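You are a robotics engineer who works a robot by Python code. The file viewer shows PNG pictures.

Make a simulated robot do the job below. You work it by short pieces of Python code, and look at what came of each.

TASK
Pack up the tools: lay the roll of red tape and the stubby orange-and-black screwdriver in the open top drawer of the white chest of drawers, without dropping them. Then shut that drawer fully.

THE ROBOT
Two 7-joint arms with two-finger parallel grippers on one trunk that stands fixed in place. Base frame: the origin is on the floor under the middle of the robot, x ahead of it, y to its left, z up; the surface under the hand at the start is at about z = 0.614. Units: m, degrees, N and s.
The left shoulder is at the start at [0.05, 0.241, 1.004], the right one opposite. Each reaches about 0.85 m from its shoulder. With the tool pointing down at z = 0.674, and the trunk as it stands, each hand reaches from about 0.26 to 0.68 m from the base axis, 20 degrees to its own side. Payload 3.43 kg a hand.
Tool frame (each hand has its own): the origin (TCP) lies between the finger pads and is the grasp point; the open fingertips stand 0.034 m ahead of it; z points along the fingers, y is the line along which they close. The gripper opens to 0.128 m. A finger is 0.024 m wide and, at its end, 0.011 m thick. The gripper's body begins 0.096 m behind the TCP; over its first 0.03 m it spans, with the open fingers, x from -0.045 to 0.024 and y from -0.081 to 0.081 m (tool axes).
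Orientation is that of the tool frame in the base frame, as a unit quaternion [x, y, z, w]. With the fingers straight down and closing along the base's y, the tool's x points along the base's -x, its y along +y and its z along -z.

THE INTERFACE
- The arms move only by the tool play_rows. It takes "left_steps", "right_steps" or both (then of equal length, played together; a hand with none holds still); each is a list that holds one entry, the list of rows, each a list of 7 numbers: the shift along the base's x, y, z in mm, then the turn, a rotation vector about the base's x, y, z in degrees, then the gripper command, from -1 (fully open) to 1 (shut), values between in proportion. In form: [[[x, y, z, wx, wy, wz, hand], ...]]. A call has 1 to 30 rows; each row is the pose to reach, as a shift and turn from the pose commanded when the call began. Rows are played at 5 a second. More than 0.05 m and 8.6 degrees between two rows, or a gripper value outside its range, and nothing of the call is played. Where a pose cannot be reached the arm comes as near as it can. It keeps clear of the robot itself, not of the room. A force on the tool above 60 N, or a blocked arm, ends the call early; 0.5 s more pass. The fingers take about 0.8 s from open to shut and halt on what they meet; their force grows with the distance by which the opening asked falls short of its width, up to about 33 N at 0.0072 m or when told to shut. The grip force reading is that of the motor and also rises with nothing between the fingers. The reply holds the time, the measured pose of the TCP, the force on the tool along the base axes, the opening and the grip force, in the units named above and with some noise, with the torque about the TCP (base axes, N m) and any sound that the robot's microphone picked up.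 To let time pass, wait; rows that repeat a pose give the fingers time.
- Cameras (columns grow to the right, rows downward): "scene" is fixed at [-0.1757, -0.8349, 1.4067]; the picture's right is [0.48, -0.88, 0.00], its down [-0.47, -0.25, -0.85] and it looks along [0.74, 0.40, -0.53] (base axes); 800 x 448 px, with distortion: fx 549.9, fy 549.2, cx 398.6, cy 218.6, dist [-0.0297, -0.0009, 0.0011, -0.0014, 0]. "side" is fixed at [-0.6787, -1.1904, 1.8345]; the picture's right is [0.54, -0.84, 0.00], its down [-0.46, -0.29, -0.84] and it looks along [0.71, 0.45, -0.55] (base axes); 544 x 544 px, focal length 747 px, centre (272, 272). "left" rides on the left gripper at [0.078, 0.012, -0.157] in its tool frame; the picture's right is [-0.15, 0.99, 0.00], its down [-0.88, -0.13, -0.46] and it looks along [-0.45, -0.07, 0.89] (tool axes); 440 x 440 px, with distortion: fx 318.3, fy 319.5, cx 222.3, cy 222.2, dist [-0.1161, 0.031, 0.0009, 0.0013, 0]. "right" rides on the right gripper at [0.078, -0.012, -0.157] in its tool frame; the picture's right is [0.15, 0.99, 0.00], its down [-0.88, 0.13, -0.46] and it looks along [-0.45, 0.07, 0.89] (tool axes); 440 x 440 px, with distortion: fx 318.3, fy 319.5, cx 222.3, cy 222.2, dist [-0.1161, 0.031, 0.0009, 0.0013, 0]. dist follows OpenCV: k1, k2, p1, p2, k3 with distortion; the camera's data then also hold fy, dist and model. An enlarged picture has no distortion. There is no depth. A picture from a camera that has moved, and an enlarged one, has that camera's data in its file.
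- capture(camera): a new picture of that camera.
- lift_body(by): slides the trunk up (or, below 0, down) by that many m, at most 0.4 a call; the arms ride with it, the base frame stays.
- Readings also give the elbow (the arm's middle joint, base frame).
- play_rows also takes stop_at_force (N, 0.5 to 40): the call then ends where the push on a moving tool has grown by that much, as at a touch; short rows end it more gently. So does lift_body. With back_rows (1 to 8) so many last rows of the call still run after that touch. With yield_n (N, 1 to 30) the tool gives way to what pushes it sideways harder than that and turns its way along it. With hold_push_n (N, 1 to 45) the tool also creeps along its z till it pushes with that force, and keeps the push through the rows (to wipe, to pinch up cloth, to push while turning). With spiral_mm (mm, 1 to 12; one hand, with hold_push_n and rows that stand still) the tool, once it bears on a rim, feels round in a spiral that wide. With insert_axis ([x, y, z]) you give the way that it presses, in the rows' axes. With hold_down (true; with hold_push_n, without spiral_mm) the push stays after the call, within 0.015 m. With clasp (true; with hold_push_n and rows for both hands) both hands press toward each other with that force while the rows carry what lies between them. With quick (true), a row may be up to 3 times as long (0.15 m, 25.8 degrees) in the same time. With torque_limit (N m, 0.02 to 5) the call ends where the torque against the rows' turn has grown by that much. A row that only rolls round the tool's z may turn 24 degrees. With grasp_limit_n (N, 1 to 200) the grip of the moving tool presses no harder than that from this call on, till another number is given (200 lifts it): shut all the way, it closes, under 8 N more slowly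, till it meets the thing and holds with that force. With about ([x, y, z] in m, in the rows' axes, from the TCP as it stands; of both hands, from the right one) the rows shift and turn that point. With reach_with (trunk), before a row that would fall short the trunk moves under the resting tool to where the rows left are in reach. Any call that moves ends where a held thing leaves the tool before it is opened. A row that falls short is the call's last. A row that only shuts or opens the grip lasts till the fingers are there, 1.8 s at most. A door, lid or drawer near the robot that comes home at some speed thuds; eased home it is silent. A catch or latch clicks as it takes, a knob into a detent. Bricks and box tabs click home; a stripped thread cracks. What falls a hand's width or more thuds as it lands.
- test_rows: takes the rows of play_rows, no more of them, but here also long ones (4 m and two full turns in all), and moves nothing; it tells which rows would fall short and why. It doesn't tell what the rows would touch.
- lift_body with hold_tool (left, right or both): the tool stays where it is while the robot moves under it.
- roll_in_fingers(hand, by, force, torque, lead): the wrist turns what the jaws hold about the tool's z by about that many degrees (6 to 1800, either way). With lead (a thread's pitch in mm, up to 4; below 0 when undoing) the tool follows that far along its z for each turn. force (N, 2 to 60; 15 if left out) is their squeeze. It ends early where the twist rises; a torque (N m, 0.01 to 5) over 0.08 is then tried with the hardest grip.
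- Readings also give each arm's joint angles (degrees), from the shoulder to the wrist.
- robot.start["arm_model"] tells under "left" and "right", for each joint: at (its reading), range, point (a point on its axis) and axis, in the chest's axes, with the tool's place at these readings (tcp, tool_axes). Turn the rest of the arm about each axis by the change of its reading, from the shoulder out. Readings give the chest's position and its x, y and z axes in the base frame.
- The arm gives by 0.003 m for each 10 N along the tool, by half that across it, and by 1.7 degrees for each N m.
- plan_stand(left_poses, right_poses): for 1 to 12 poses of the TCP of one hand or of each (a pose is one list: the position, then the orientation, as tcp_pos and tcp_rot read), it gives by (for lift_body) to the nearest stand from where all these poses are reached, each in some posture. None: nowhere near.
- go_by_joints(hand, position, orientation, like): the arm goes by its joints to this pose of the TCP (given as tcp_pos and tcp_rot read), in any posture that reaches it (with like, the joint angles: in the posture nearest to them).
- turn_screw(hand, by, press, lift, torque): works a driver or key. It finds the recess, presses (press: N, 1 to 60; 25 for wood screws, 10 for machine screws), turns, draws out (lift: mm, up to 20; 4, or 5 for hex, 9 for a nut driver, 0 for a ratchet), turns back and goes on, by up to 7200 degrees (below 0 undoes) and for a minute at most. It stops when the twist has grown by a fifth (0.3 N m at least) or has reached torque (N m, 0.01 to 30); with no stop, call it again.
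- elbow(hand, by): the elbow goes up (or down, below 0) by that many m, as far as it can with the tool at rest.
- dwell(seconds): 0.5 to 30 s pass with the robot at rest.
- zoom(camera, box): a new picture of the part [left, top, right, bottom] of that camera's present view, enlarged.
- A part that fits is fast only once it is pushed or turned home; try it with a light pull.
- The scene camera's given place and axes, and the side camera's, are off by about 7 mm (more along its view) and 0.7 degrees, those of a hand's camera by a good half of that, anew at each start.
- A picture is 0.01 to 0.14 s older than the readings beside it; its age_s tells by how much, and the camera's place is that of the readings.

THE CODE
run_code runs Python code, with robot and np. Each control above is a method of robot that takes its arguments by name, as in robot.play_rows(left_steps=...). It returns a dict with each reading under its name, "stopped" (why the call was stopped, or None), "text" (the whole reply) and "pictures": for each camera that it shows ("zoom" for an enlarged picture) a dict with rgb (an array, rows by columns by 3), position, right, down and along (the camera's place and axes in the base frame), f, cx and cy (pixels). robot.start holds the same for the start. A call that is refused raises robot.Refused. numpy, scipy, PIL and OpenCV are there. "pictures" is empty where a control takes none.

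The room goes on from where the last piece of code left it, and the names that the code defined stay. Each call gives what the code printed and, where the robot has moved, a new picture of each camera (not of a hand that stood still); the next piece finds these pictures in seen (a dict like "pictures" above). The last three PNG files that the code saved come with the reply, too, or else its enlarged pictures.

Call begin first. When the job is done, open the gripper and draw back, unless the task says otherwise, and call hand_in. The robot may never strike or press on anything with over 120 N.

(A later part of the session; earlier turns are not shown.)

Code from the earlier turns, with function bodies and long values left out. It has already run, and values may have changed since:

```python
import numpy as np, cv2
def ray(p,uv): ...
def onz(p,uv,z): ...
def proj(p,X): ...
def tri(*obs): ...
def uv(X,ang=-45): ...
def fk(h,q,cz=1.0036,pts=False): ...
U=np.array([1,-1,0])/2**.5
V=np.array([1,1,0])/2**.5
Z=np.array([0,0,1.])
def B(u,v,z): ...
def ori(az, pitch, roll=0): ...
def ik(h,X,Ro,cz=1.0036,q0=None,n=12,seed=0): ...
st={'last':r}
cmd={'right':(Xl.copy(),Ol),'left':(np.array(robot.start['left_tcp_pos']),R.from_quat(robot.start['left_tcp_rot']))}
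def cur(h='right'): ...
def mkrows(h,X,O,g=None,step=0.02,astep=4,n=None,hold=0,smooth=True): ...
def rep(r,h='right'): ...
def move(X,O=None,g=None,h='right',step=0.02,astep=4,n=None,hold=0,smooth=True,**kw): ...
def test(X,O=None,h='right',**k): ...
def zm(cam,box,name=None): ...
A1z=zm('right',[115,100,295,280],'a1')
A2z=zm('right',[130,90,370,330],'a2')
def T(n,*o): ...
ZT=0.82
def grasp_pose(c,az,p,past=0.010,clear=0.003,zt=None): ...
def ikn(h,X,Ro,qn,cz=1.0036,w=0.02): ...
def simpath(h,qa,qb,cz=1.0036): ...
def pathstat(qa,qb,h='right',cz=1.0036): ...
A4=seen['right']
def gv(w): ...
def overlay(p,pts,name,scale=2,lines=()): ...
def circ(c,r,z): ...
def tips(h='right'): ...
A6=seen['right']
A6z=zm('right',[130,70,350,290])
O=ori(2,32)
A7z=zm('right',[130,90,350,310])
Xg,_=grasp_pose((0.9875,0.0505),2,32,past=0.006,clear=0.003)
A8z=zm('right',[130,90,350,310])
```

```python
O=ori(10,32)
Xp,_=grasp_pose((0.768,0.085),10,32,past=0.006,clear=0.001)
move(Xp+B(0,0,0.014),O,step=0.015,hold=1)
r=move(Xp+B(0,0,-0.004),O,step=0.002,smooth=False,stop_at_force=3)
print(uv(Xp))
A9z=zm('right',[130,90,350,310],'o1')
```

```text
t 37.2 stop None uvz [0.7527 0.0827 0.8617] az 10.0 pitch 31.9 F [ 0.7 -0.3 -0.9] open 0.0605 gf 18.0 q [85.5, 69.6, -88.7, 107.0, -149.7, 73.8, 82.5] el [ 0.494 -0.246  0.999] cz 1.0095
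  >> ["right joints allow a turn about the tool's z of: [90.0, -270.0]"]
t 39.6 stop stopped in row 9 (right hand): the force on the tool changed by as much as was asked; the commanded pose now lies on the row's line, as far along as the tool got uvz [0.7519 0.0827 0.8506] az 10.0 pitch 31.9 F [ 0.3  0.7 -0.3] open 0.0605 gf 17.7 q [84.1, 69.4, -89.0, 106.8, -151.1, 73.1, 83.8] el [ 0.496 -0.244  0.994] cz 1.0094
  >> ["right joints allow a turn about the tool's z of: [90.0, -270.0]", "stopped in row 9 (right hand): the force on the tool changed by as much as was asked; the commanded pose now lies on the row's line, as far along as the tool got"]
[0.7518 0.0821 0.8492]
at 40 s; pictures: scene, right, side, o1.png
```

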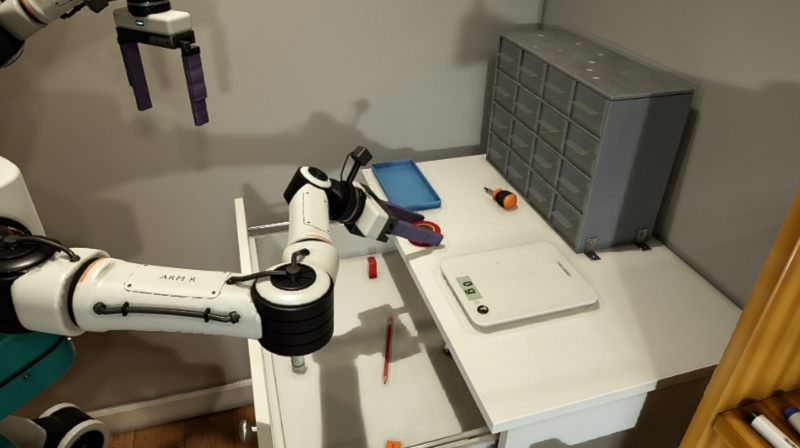

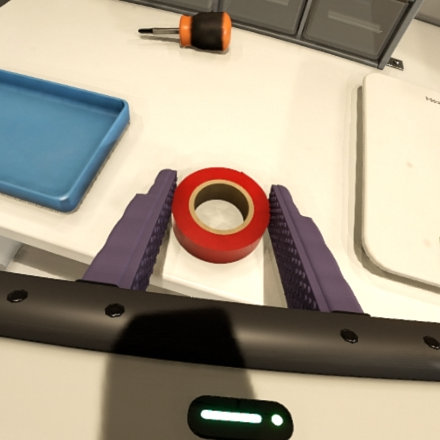

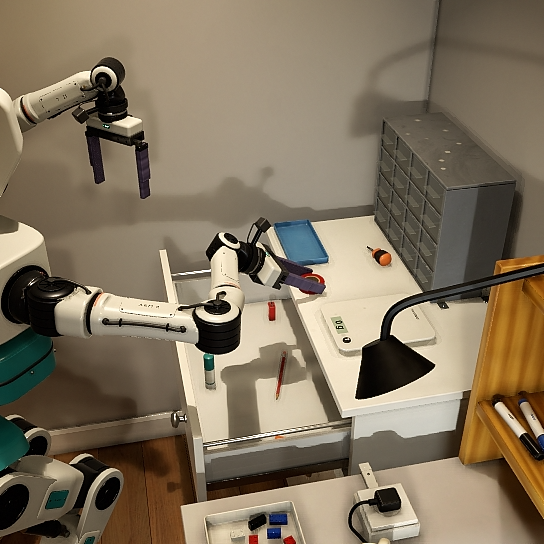

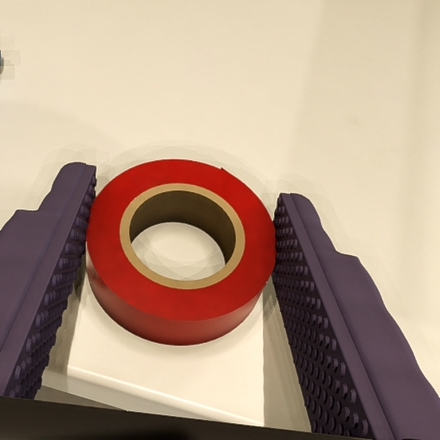

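```python
X0=cmd['right'][0]
move(X0,g=gv(0.082),n=1,hold=3)
move(X0+B(0,0,0.04),step=0.012)
O=ori(10,78)
Xg,_=grasp_pose((0.768,0.085),10,78,past=-0.009,clear=0.003)
test(Xg+B(0,0,0.04),O);test(Xg,O)
move(Xg+B(0,0,0.04),O,hold=2)
A10=zm('right',[100,60,380,340])
overlay(A10,tips(),'o1',lines=[circ((0.768,0.085),0.03,0.839)])
```

```text
t 40.8 stop None uvz [0.7519 0.0827 0.8505] az 10.0 pitch 31.9 F [0.1 0.2 0. ] open 0.0823 gf 0.0 q [84.1, 69.4, -89.0, 106.8, -151.1, 73.1, 83.8] el [ 0.496 -0.244  0.994] cz 1.0095
  >> ["right joints allow a turn about the tool's z of: [90.0, -270.0]"]
t 41.8 stop None uvz [0.7513 0.081  0.8889] az 10.1 pitch 31.9 F [-0.2 -0.4 -0.4] open 0.0823 gf 0.1 q [87.4, 70.0, -86.0, 107.5, -146.7, 76.1, 78.9] el [ 0.496 -0.246  1.008] cz 1.0095
  >> ["right joints allow a turn about the tool's z of: [100.0, -270.0]"]
every row is in reach
every row is in reach
t 44.7 stop None uvz [0.7643 0.0831 0.8983] az 9.9 pitch 78.2 F [-0.3 -0.1  0.2] open 0.0823 gf 0.0 q [97.8, 47.4, -78.4, 52.3, -104.2, 97.6, 37.9] el [ 0.515 -0.132  1.045] cz 1.0095
  >> ["right joints allow a turn about the tool's z of: [130.0, -210.0]"]
at 45 s; pictures: scene, right, side, o1.png
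```

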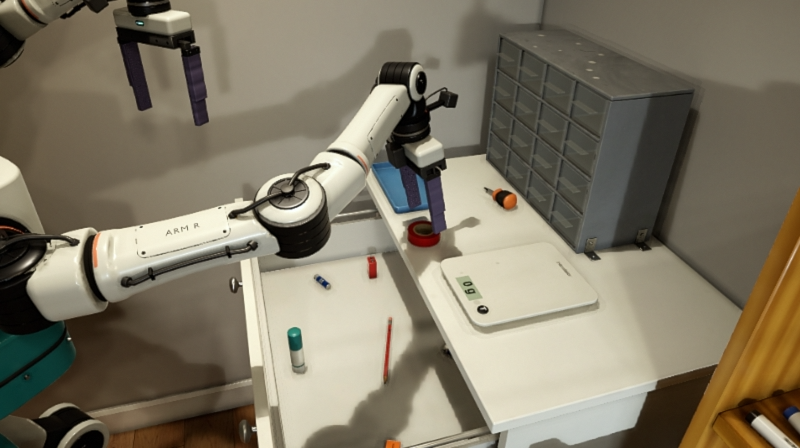

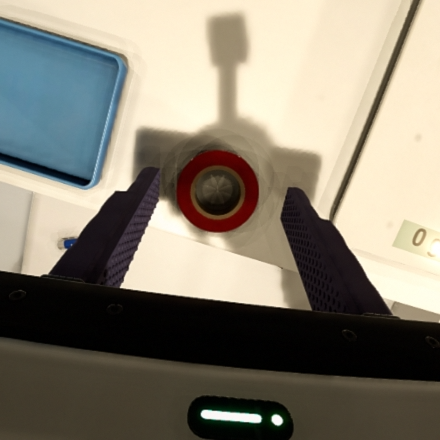

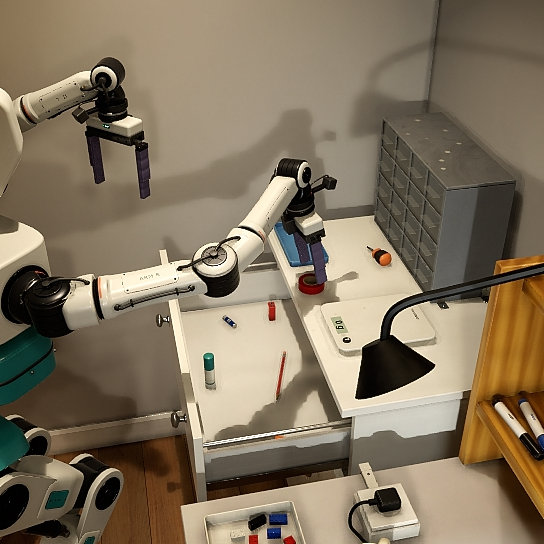

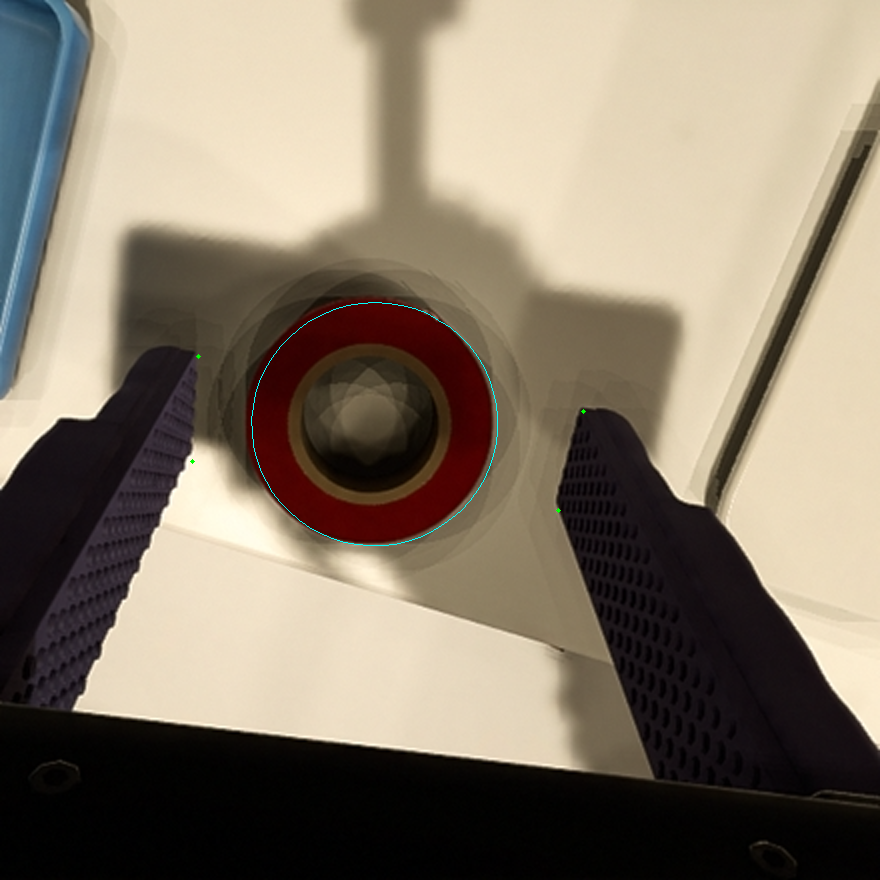

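```python
Xg,_=grasp_pose((0.7685,0.086),10,78,past=-0.009,clear=0.003)
move(Xg+B(0,0,0.012),O,step=0.01)
move(Xg,O,step=0.004,hold=1,stop_at_force=5)
move(cmd['right'][0],O,g=1,n=1,hold=2,grasp_limit_n=25)
zgrip=cur()[0][2]-ZT;print('tcp above tape bottom',zgrip)
move(Xg+B(0,0,0.04),O,step=0.01,hold=2)
```

```text
t 45.7 stop None uvz [0.7652 0.0853 0.8704] az 9.9 pitch 78.2 F [ 0.7  0.4 -0.4] open 0.0823 gf 0.1 q [94.6, 48.7, -78.5, 54.8, -104.1, 94.7, 39.4] el [ 0.515 -0.135  1.032] cz 1.0095
  >> ["right joints allow a turn about the tool's z of: [130.0, -210.0]"]
t 46.9 stop None uvz [0.764  0.0861 0.8577] az 9.9 pitch 78.2 F [-0.1  0.4 -0.7] open 0.0823 gf 0.1 q [93.2, 49.1, -78.6, 55.5, -104.0, 93.4, 39.9] el [ 0.516 -0.136  1.024] cz 1.0095
  >> ["right joints allow a turn about the tool's z of: [130.0, -210.0]"]
t 48.7 stop None uvz [0.7652 0.0855 0.8584] az 9.9 pitch 78.2 F [ 0.8  0.1 -0.6] open 0.0603 gf 22.2 q [93.2, 49.1, -78.6, 55.5, -104.0, 93.5, 39.9] el [ 0.517 -0.141  1.027] cz 1.0095
  >> ["right joints allow a turn about the tool's z of: [130.0, -210.0]"]
tcp above tape bottom 0.0384000000000001
t 50.2 stop None uvz [0.7674 0.0859 0.8981] az 9.9 pitch 78.2 F [ 0.1  0.6 -0.6] open 0.0603 gf 22.5 q [97.7, 46.9, -78.1, 51.3, -104.5, 97.5, 37.4] el [ 0.516 -0.128  1.046] cz 1.0095
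  >> ["right joints allow a turn about the tool's z of: [130.0, -210.0]"]
at 50 s; pictures: scene, right, side
```

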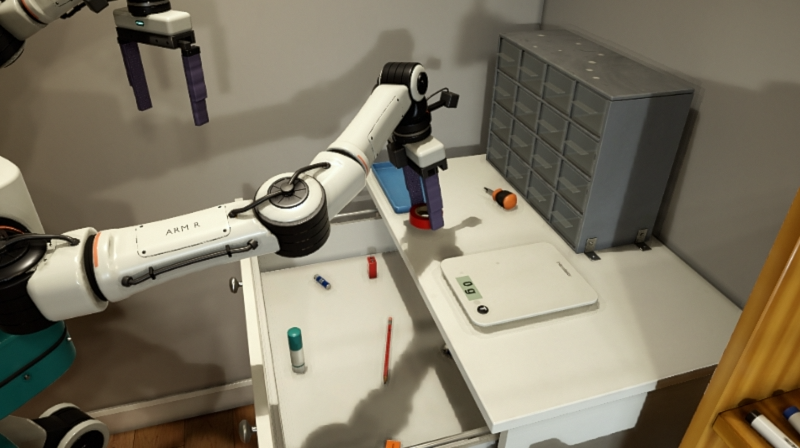

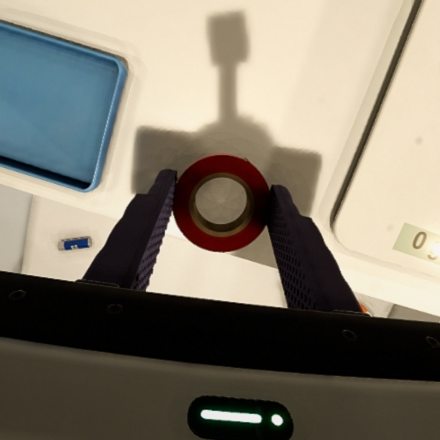

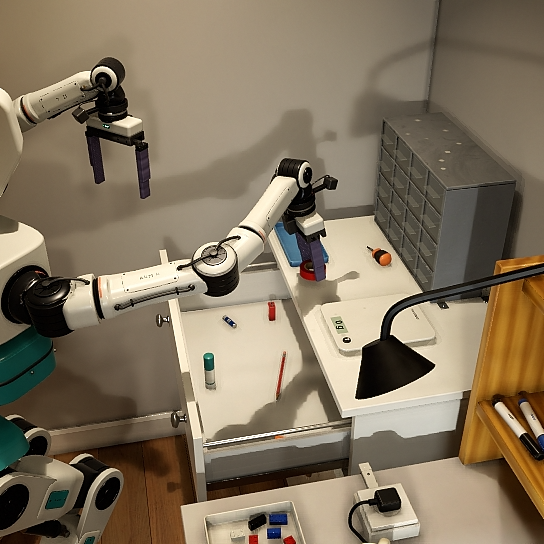

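```python
O=ori(0,78)
test(B(0.59,-0.08,0.90),O)
move(B(0.59,-0.08,0.90),O,step=0.015,hold=2)
C1=robot.capture(camera='right')['pictures']['right']
test(B(0.585,-0.09,0.655),O)
overlay(C1,[],'o1',lines=[circ((0.59,-0.09),0.03,0.62),circ((0.59,0.13),0.03,0.62)])
overlay(robot.capture(camera='scene')['pictures']['scene'],[],'o2',scale=1.5,lines=[circ((0.59,-0.09),0.03,0.62),circ((0.59,0.13),0.03,0.62)])
```

```text
every row is in reach
t 54.2 stop None uvz [ 0.591  -0.082   0.8995] az -0.3 pitch 78.1 F [-0.2 -0.2 -0.3] open 0.0603 gf 22.4 q [95.9, 89.7, -72.3, 115.0, -91.3, 107.3, 68.7] el [ 0.439 -0.34   1.017] cz 1.0104
  >> ["right joints allow a turn about the tool's z of: [100.0, -240.0]"]
every row is in reach
at 54 s; pictures: scene, right, side, o1.png, o2.png
```

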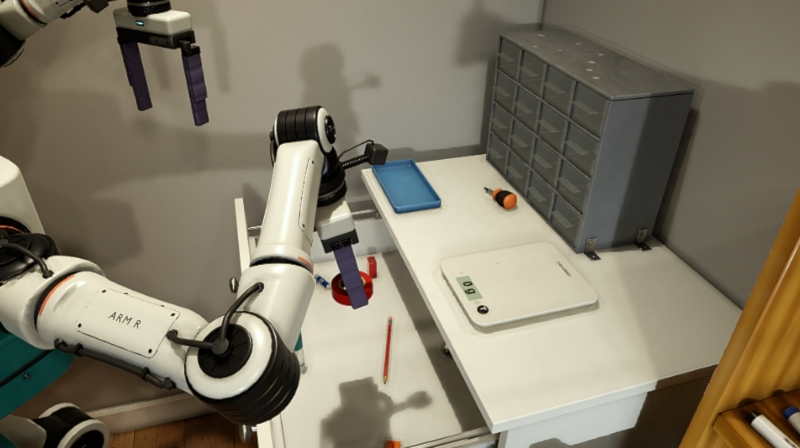

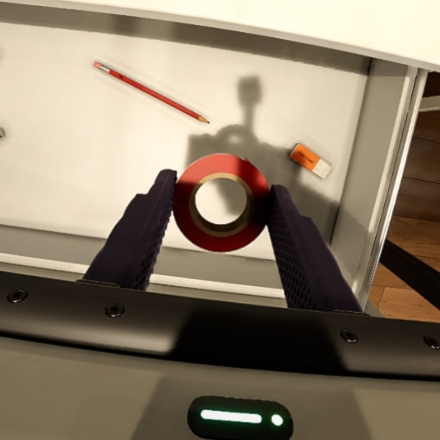

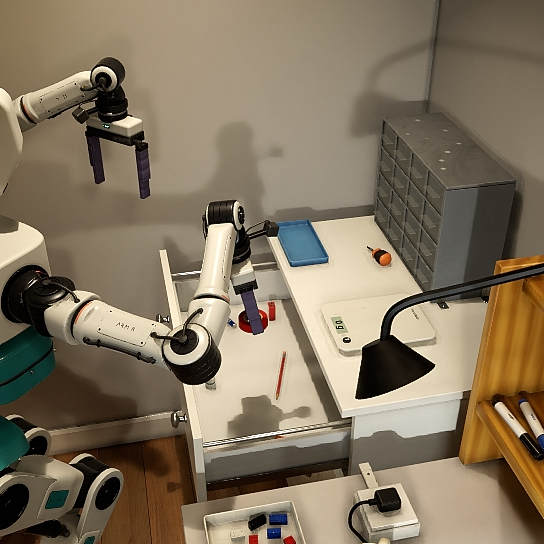

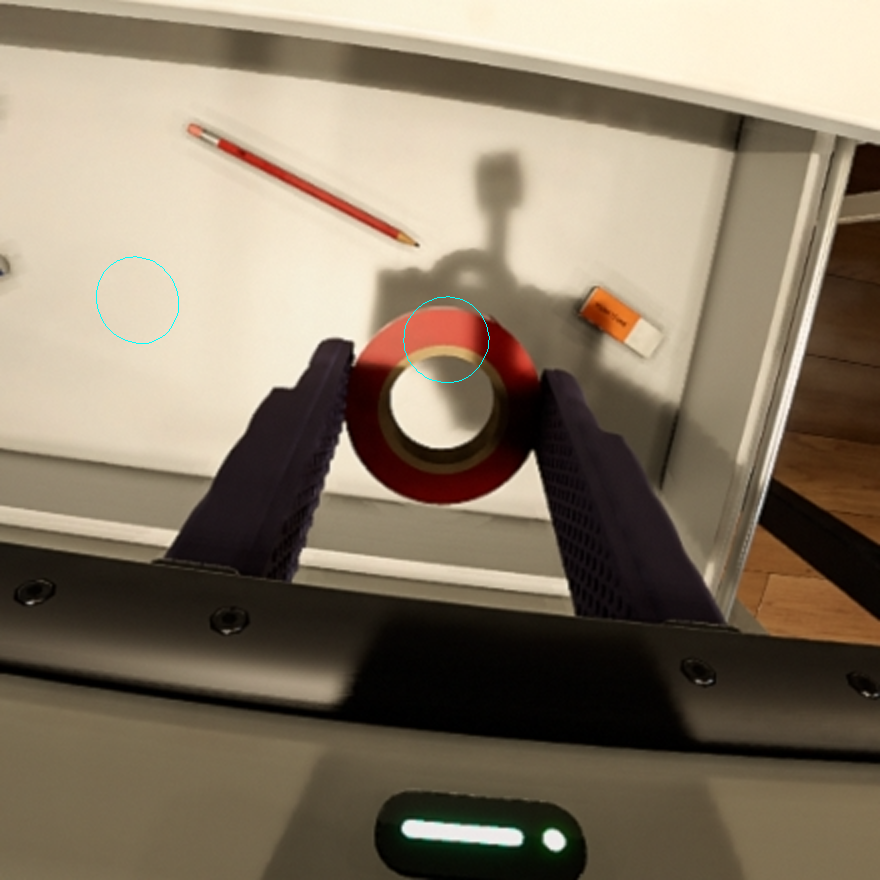

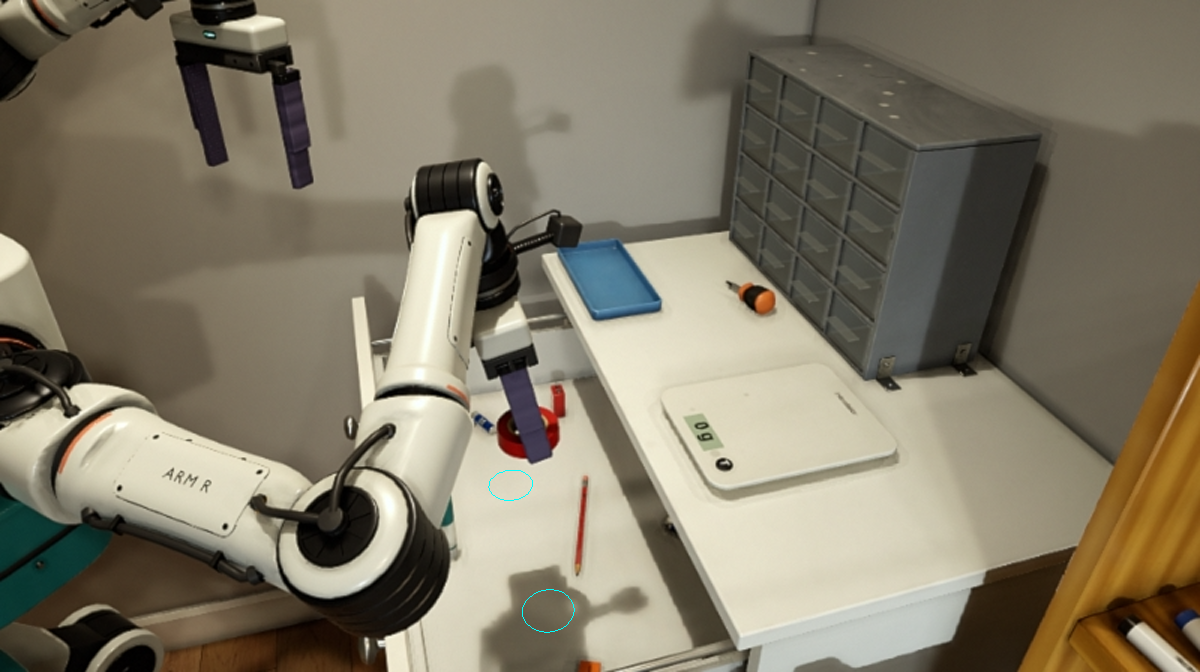

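```python
move(B(0.585,-0.09,0.80),O,step=0.015)
if st['last']['right_elbow'][2]>0.93: move(B(0.585,-0.09,0.73),O,step=0.012,hold=1)
```

```text
t 56.0 stop None uvz [ 0.5853 -0.089   0.7998] az -0.5 pitch 78.2 F [-0.4 -0.2  0.1] open 0.0603 gf 22.0 q [84.7, 96.2, -80.9, 121.1, -98.7, 88.9, 70.0] el [ 0.415 -0.363  1.017] cz 1.0104
  >> ["right joints allow a turn about the tool's z of: [100.0, -240.0]"]
t 57.7 stop None uvz [ 0.5841 -0.0903  0.7298] az -0.5 pitch 78.2 F [ 0.8  0.1 -0.2] open 0.0603 gf 22.1 q [78.1, 95.8, -88.0, 120.7, -105.6, 77.1, 72.7] el [ 0.42  -0.363  1.012] cz 1.0061
  >> ["right joints allow a turn about the tool's z of: [100.0, -240.0]"]
at 58 s; pictures: scene, right, side
```

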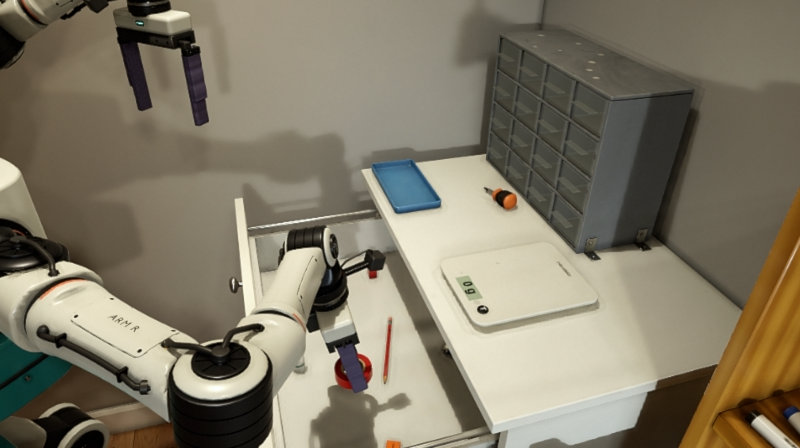

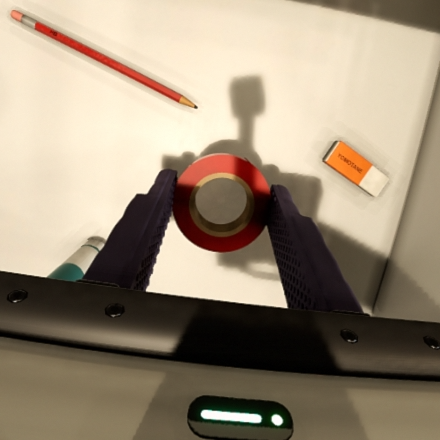

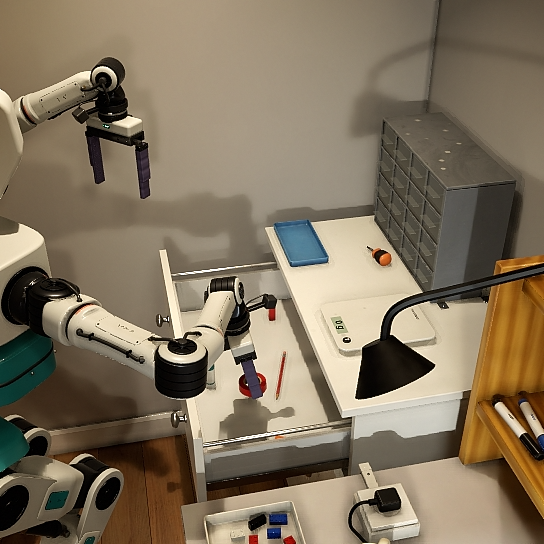

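```python
C2=seen['right']
T('pencil tip',(C1,(209,122.5)),(C2,(198,107)))
move(B(0.585,-0.09,0.675),O,step=0.005,stop_at_force=4)
if not st['last']['stopped']:
    move(B(0.585,-0.09,0.645),O,step=0.002,smooth=False,stop_at_force=3)
print('floor',cur()[0][2]-zgrip)
zm('scene',[280,330,440,448],'o1');
```

```text
pencil tip [ 0.6529 -0.0612  0.5638] [0.0004 0.0004]
t 60.5 stop None uvz [ 0.5853 -0.0898  0.6736] az -0.5 pitch 78.2 F [ 0.4 -0.  -0.8] open 0.0603 gf 22.6 q [72.0, 92.8, -92.9, 117.9, -111.5, 68.0, 76.1] el [ 0.429 -0.352  1.003] cz 1.0061
  >> ["right joints allow a turn about the tool's z of: [90.0, -240.0]"]
t 64.0 stop stopped in row 15 (right hand): the force on the tool changed by as much as was asked; the commanded pose now lies on the row's line, as far along as the tool got uvz [ 0.5853 -0.0907  0.6508] az -0.5 pitch 78.2 F [-0.6  0.1  0.6] open 0.0603 gf 22.1 q [69.5, 91.3, -94.4, 116.3, -113.8, 64.4, 77.5] el [ 0.433 -0.347  1.   ] cz 1.0061
  >> ["right joints allow a turn about the tool's z of: [90.0, -250.0]", "stopped in row 15 (right hand): the force on the tool changed by as much as was asked; the commanded pose now lies on the row's line, as far along as the tool got"]
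floor 0.6123999999999999
at 64 s; pictures: scene, right, side, o1.png
```

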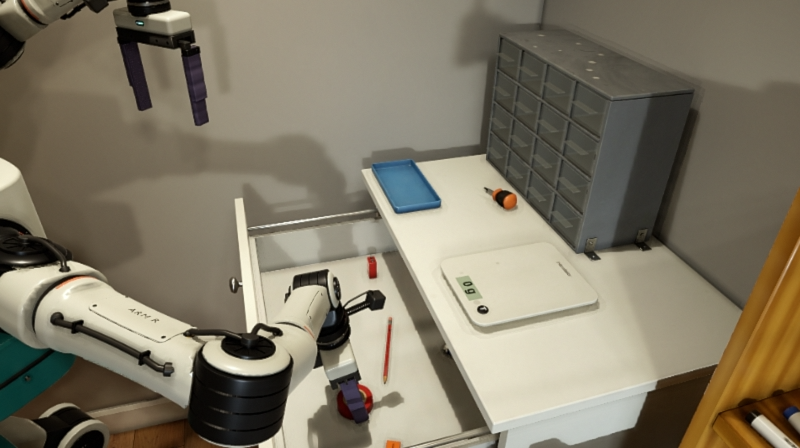

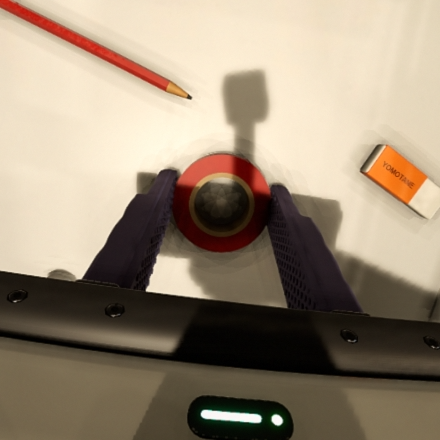

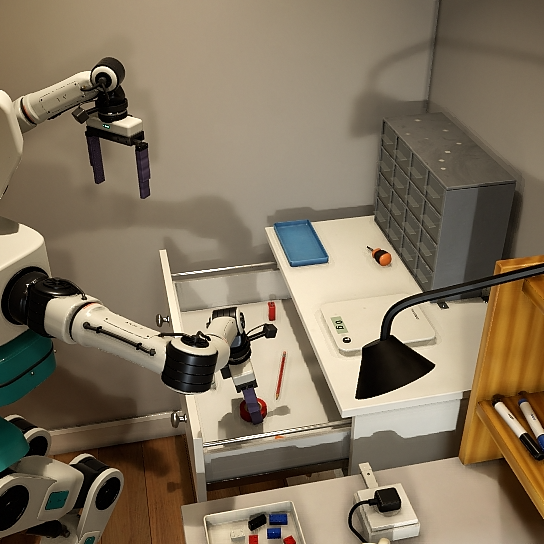

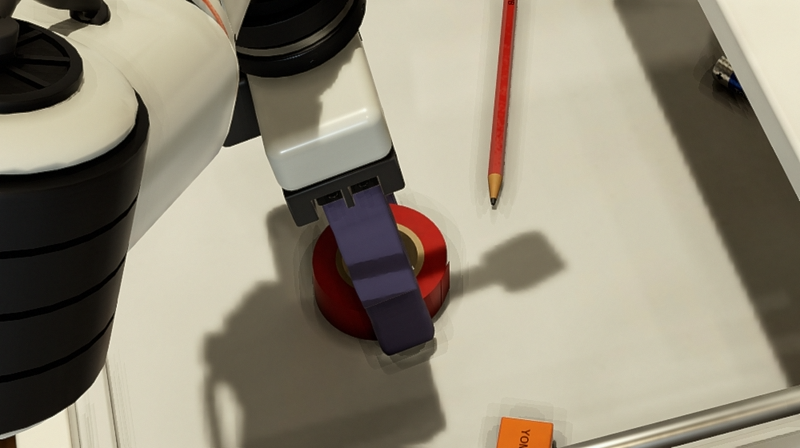

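```python
ZF=0.613
X0=cmd['right'][0];O=cmd['right'][1]
move(X0,g=gv(0.082),n=1,hold=3)
move(X0+B(0,0,0.05),step=0.01)
move(B(0.59,-0.09,0.93),ori(0,78),step=0.025)
test(B(0.84,0.13,0.93),ori(17,33))
```

```text
t 65.1 stop None uvz [ 0.5852 -0.0914  0.651 ] az -0.5 pitch 78.2 F [-0.9  0.1  0.1] open 0.0824 gf 0.0 q [69.4, 91.5, -94.5, 116.4, -113.8, 64.4, 77.4] el [ 0.433 -0.35   1.002] cz 1.0061
  >> ["right joints allow a turn about the tool's z of: [90.0, -250.0]"]
t 66.7 stop None uvz [ 0.5845 -0.0892  0.7027] az -0.5 pitch 78.2 F [-0.3  0.1  0.3] open 0.0824 gf 0.0 q [73.0, 94.4, -88.5, 119.7, -108.5, 72.4, 74.5] el [ 0.421 -0.359  1.01 ] cz 1.0061
  >> ["right joints allow a turn about the tool's z of: [90.0, -240.0]"]
t 69.1 stop None uvz [ 0.5897 -0.0903  0.9324] az 1.5 pitch 77.9 F [-0.2  0.2  0.6] open 0.0824 gf 0.0 q [90.2, 88.2, -59.2, 112.6, -89.5, 114.0, 66.8] el [ 0.442 -0.337  1.016] cz 1.0061
  >> ["right joints allow a turn about the tool's z of: [100.0, -240.0]"]
every row is in reach
at 69 s; pictures: scene, right, side
```

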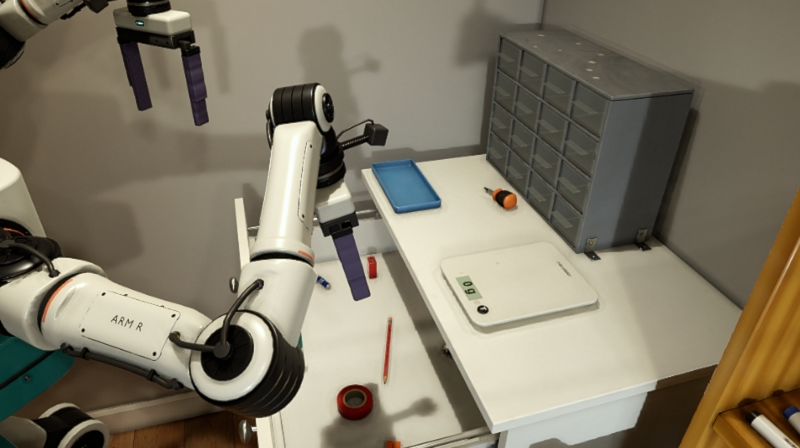

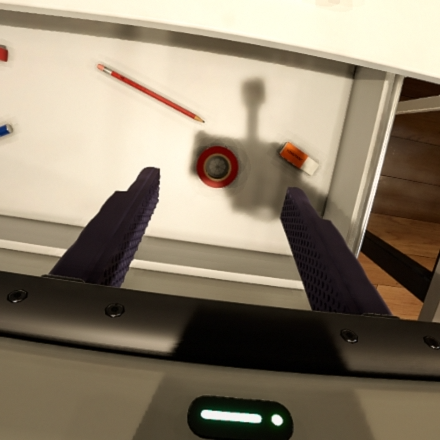

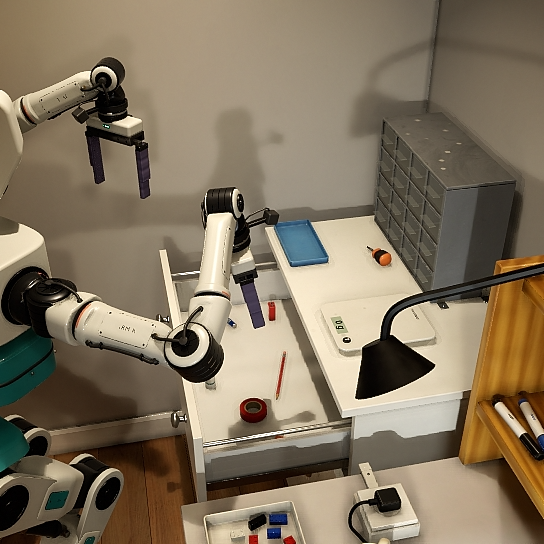

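```python
move(B(0.83,0.15,0.91),ori(15,30),g=-1,step=0.025,hold=1)
E1=zm('right',[140,40,300,200],'e1')
move(B(0.925,0.17,0.895),ori(15,30),step=0.015,hold=2)
E2=zm('right',[130,100,320,290],'e2')
E3=zm('scene',[470,170,540,220],'e3')
```

```text
t 72.3 stop None uvz [0.8299 0.1522 0.9111] az 15.2 pitch 30.2 F [ 0.2 -0.4 -0.5] open 0.1273 gf 0.1 q [81.7, 55.5, -73.7, 81.7, -147.1, 65.4, 62.8] el [ 0.516 -0.177  0.989] cz 1.0092
  >> ["right joints allow a turn about the tool's z of: [130.0, -260.0]"]
t 74.2 stop None uvz [0.9252 0.1732 0.8973] az 15.1 pitch 30.0 F [ 0.3  0.6 -0.4] open 0.1273 gf 0.0 q [84.8, 40.2, -74.2, 44.3, -141.2, 47.6, 46.7] el [ 0.511 -0.089  0.989] cz 1.0068
  >> ["right joints allow a turn about the tool's z of: [140.0, -230.0]"]
at 74 s; pictures: scene, right, side, e1.png, e2.png, e3.png
```

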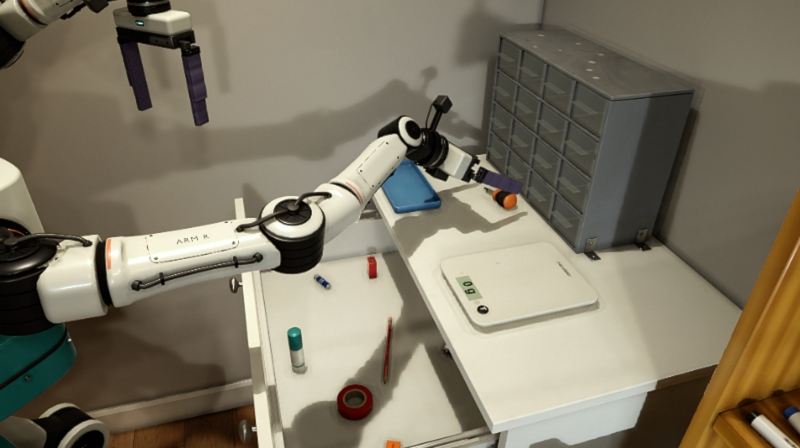

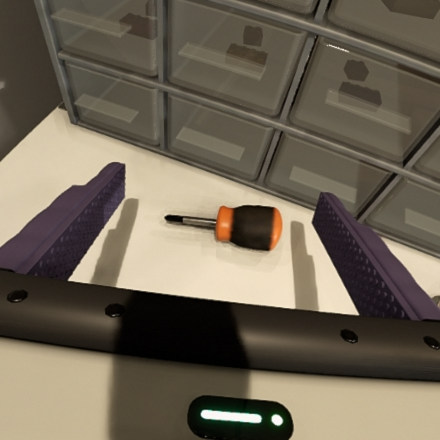

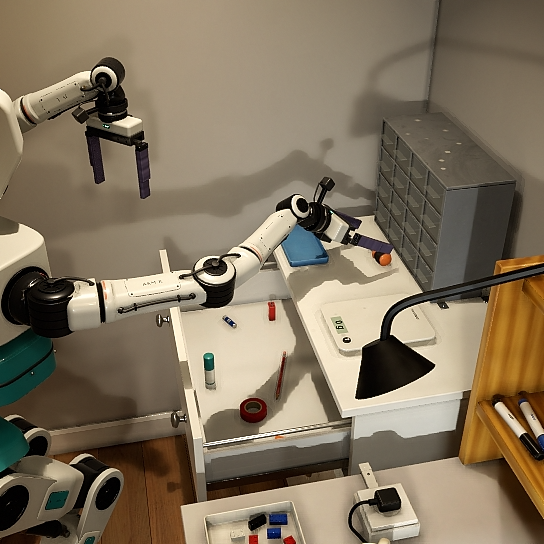

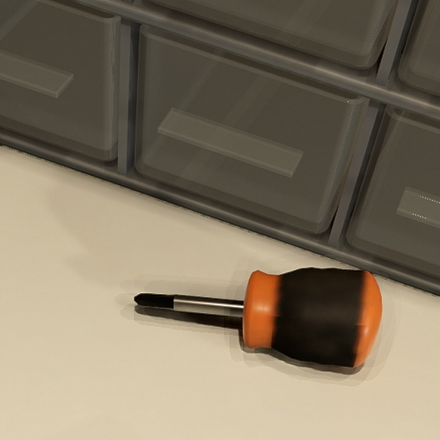

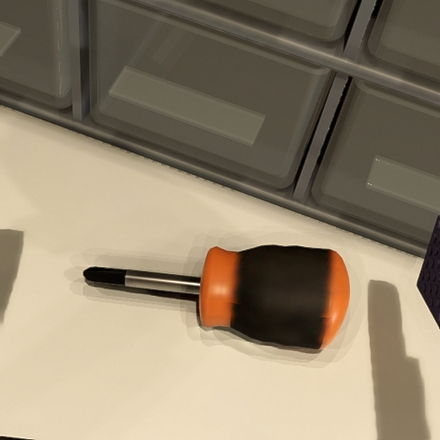

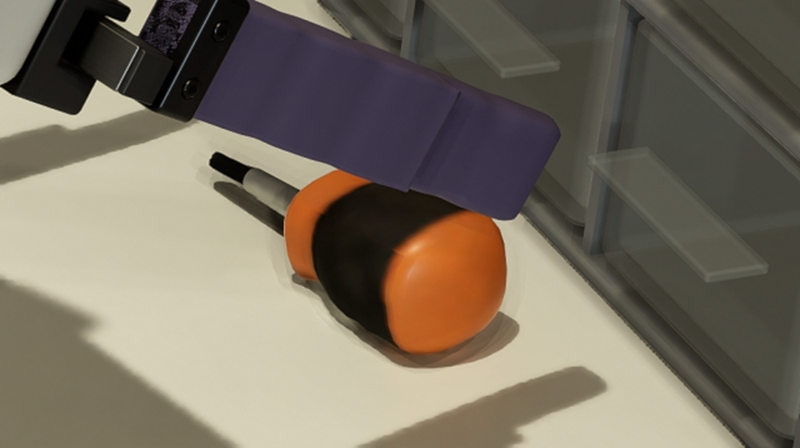

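```python
tp=T('tip',(E1,(133,299)),(E2,(83,273)))
T('tip',(E1,(133,299)),(E2,(83,273)),(A6,(55,133)),(A1z,(39,133)),(A2z,(106,210)),(A4,(45,156)))
T('blk end',(E1,(174,302)),(E2,(126,277)))
cl=T('shaft at collar',(E1,(244,308)),(E2,(199,286)))
bt=T('butt',(E1,(382,320)),(E2,(350,302)))
T('butt',(E1,(382,320)),(E2,(350,302)),(A6,(168,126)),(A1z,(198,146)),(A2z,(257,217)))
d=uv(tp-bt);print(np.linalg.norm(d),np.degrees(np.arctan2(d[1],d[0])),np.degrees(np.arcsin(d[2]/np.linalg.norm(d))))
o,v1=ray(E2,(310,248));_,v2=ray(E2,(303,349));print('handle dia',np.linalg.norm(v1-v2)*np.linalg.norm(bt-o))
o,v1=ray(E2,(213,247));_,v2=ray(E2,(207,328));print('collar dia',np.linalg.norm(v1-v2)*np.linalg.norm(cl-o))
for az in [30,40,45,50,55]:
  for p in [15,20,25]:
    X,o=grasp_pose((0.969,0.152),az,p,past=0.004,clear=0.006)
    print(az,p,end=' ');test(X,o)
```

```text
tip [0.9568 0.2242 0.8236] [0. 0.]
tip [0.9572 0.2238 0.8238] [0.0006 0.0005 0.0006 0.0016 0.0007 0.0018]
blk end [0.9602 0.2087 0.826 ] [0.0001 0.0001]
shaft at collar [0.9643 0.1824 0.8311] [0.0004 0.0004]
butt [0.9756 0.1313 0.8378] [0. 0.]
butt [0.9764 0.1309 0.8365] [0.0006 0.0003 0.0016 0.001  0.0006]
0.09581005626376285 101.43730527791683 -8.49483364660717
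handle dia 0.03561968806431229
collar dia 0.028700871027220413
30 15 every row is in reach
30 20 every row is in reach
30 25 every row is in reach
40 15 every row is in reach
40 20 every row is in reach
40 25 every row is in reach
45 15 every row is in reach
45 20 every row is in reach
45 25 every row is in reach
50 15 every row is in reach
50 20 right hand would fall short: row 10 (row 10: the arm is stretched; short by 0.004 m and 2.0 degrees; no clear posture reaches the last pose from here; with reach_with the robot looks for a place from which the rows are in reach)
50 25 right hand would fall short: row 8, 9 (row 8: the arm is stretched; short by 0.004 m and 2.0 degrees; no clear posture reaches the last pose from here; with reach_with the robot looks for a place from which the rows are in reach)
55 15 right hand would fall short: row 10, 11 (row 10: the arm is stretched; short by 0.006 m and 4.0 degrees; no clear posture reaches the last pose from here; with reach_with the robot looks for a place from which the rows are in reach)
55 20 right hand would fall short: row 9, 10, 11 (row 9: the arm is stretched; short by 0.003 m and 2.0 degrees; no clear posture reaches the last pose from here; with reach_with the robot looks for a place from which the rows are in reach)
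55 25 right hand would fall short: row 9, 10, 11 (row 9: the arm is stretched; short by 0.006 m and 4.0 degrees; no clear posture reaches the last pose from here; with reach_with the robot looks for a place from which the rows are in reach)
at 74 s; pictures: scene, side
```

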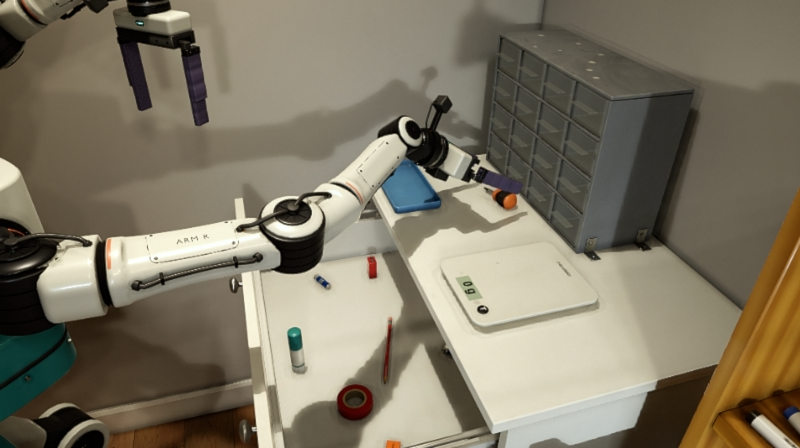

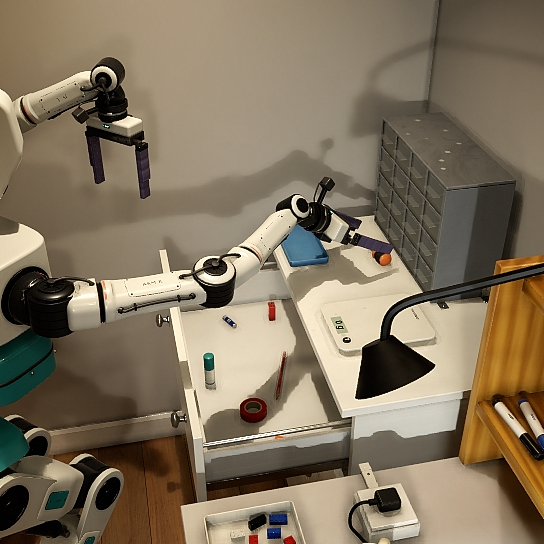

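```python
az,p=38,27
O=ori(az,p);hd=np.cos(np.radians(az))*U+np.sin(np.radians(az))*V;ac=np.cross(Z,hd)
c=(bt+cl)/2+0.0016*ac
Xg,_=grasp_pose(uv(c)[:2],az,p,past=0.004,clear=0.003)
print(uv(Xg));test(Xg,O)
Xa=Xg-0.05*hd+Z*0.012
move(Xa+Z*0.03,O,g=gv(0.072),step=0.015)
move(Xa,O,step=0.01,hold=2)
test(Xg,O)
F1=zm('right',[130,70,350,290])
def fingerlines(X,Oc,w):
    return [[X+Oc.apply([a,s*w/2,b]) for a,b in [(-0.012,0),(-0.012,0.034),(0.012,0.034),(0.012,0)]] for s in (-1,1)]
overlay(F1,[tp,bt,cl],'o1',lines=fingerlines(Xg,O,0.072))
```

```text
[0.9525 0.1453 0.8491]
every row is in reach
t 76.0 stop None uvz [0.9129 0.1153 0.8919] az 37.8 pitch 26.8 F [-0.4 -0.1  0.4] open 0.0786 gf 0.6 q [80.4, 59.8, -73.6, 57.1, -104.1, 31.2, 6.1] el [ 0.511 -0.2    0.982] cz 1.0034
  >> ["right joints allow a turn about the tool's z of: [170.0, -180.0]"]
t 77.4 stop None uvz [0.9121 0.1143 0.8622] az 38.0 pitch 26.9 F [-0.4 -0.2  1.1] open 0.072 gf 0.1 q [76.8, 59.9, -73.9, 57.2, -104.6, 27.4, 7.2] el [ 0.508 -0.198  0.967] cz 1.0034
  >> ["right joints allow a turn about the tool's z of: [170.0, -180.0]"]
every row is in reach
at 77 s; pictures: scene, right, side, o1.png
```

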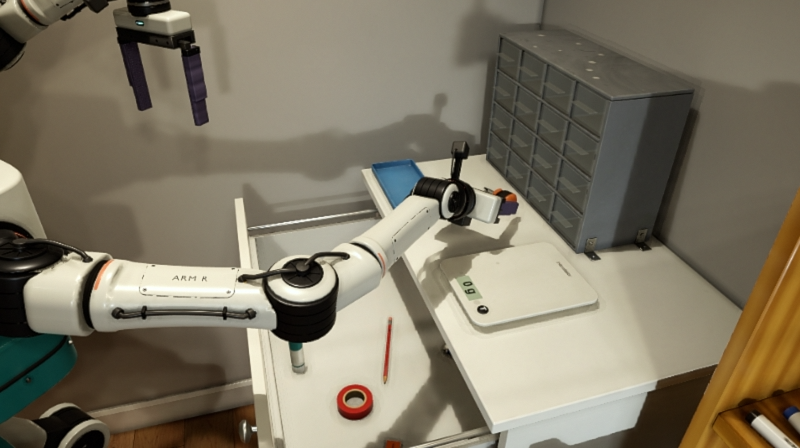

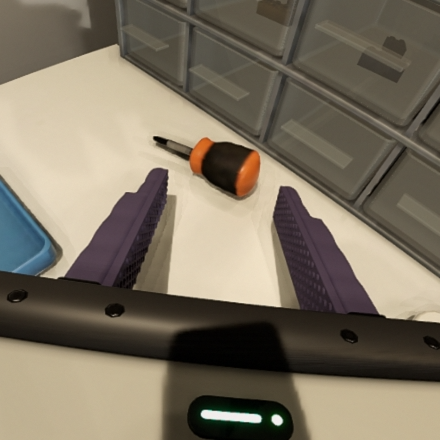

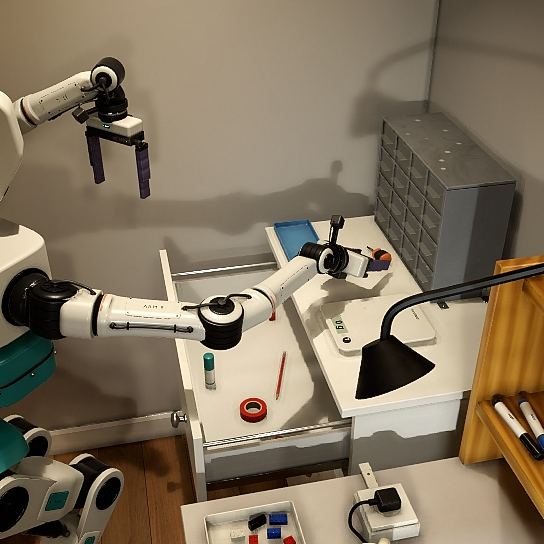

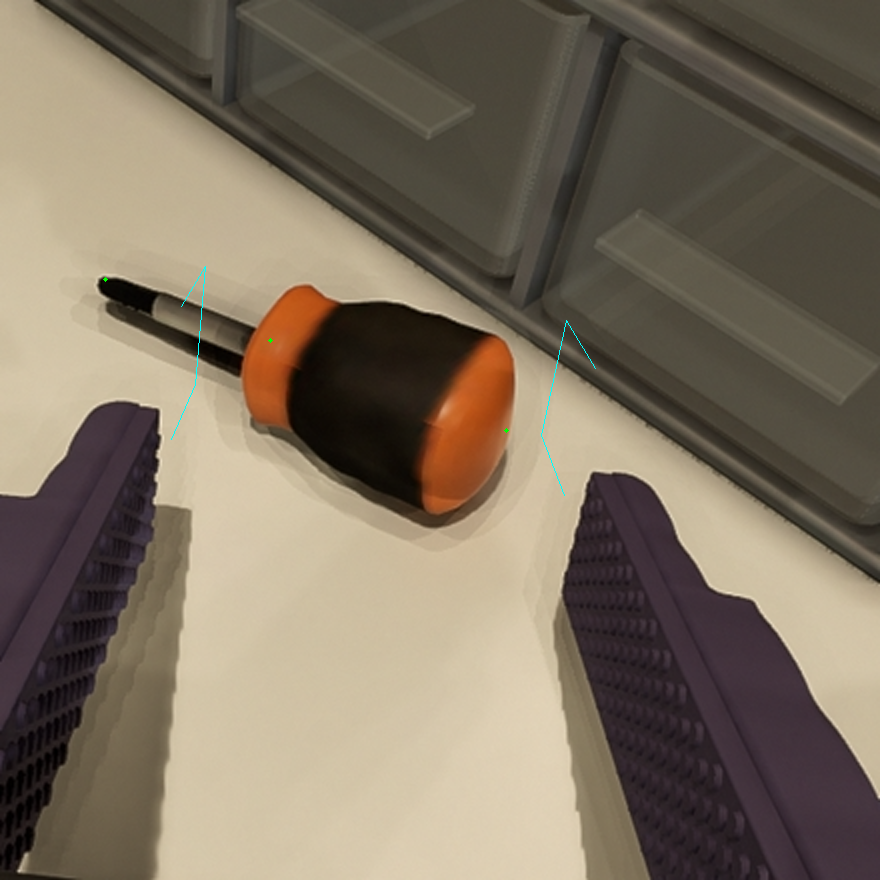

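```python
Xg=Xg-0.001*ac
move(Xg-0.02*hd+Z*0.003,O,step=0.008)
move(Xg+Z*0.001,O,step=0.004,hold=2,stop_at_force=4)
F2=zm('right',[130,100,320,290])
overlay(F2,[tp,bt,cl]+tips(),'o1')
print([uv(t) for t in tips()])
```

```text
t 78.6 stop None uvz [0.9377 0.1326 0.854 ] az 37.9 pitch 26.9 F [ 0.2 -0.4 -0.2] open 0.072 gf 0.1 q [77.4, 50.7, -70.8, 41.4, -94.9, 27.3, -8.3] el [ 0.513 -0.149  0.964] cz 1.0034
  >> ["right joints allow a turn about the tool's z of: [180.0, -160.0]"]
t 80.4 stop None uvz [0.952  0.1462 0.8528] az 37.8 pitch 26.9 F [1.  0.7 0.1] open 0.072 gf 0.1 q [78.9, 43.4, -67.1, 28.5, -89.1, 28.4, -20.6] el [ 0.514 -0.112  0.967] cz 1.0033
  >> ["right joints allow a turn about the tool's z of: [190.0, -150.0]"]
[array([0.9496, 0.1898, 0.8266]), array([0.9581, 0.1966, 0.848 ]), array([0.9939, 0.1331, 0.8269]), array([1.0024, 0.1398, 0.8483])]
at 80 s; pictures: scene, right, side, o1.png
```

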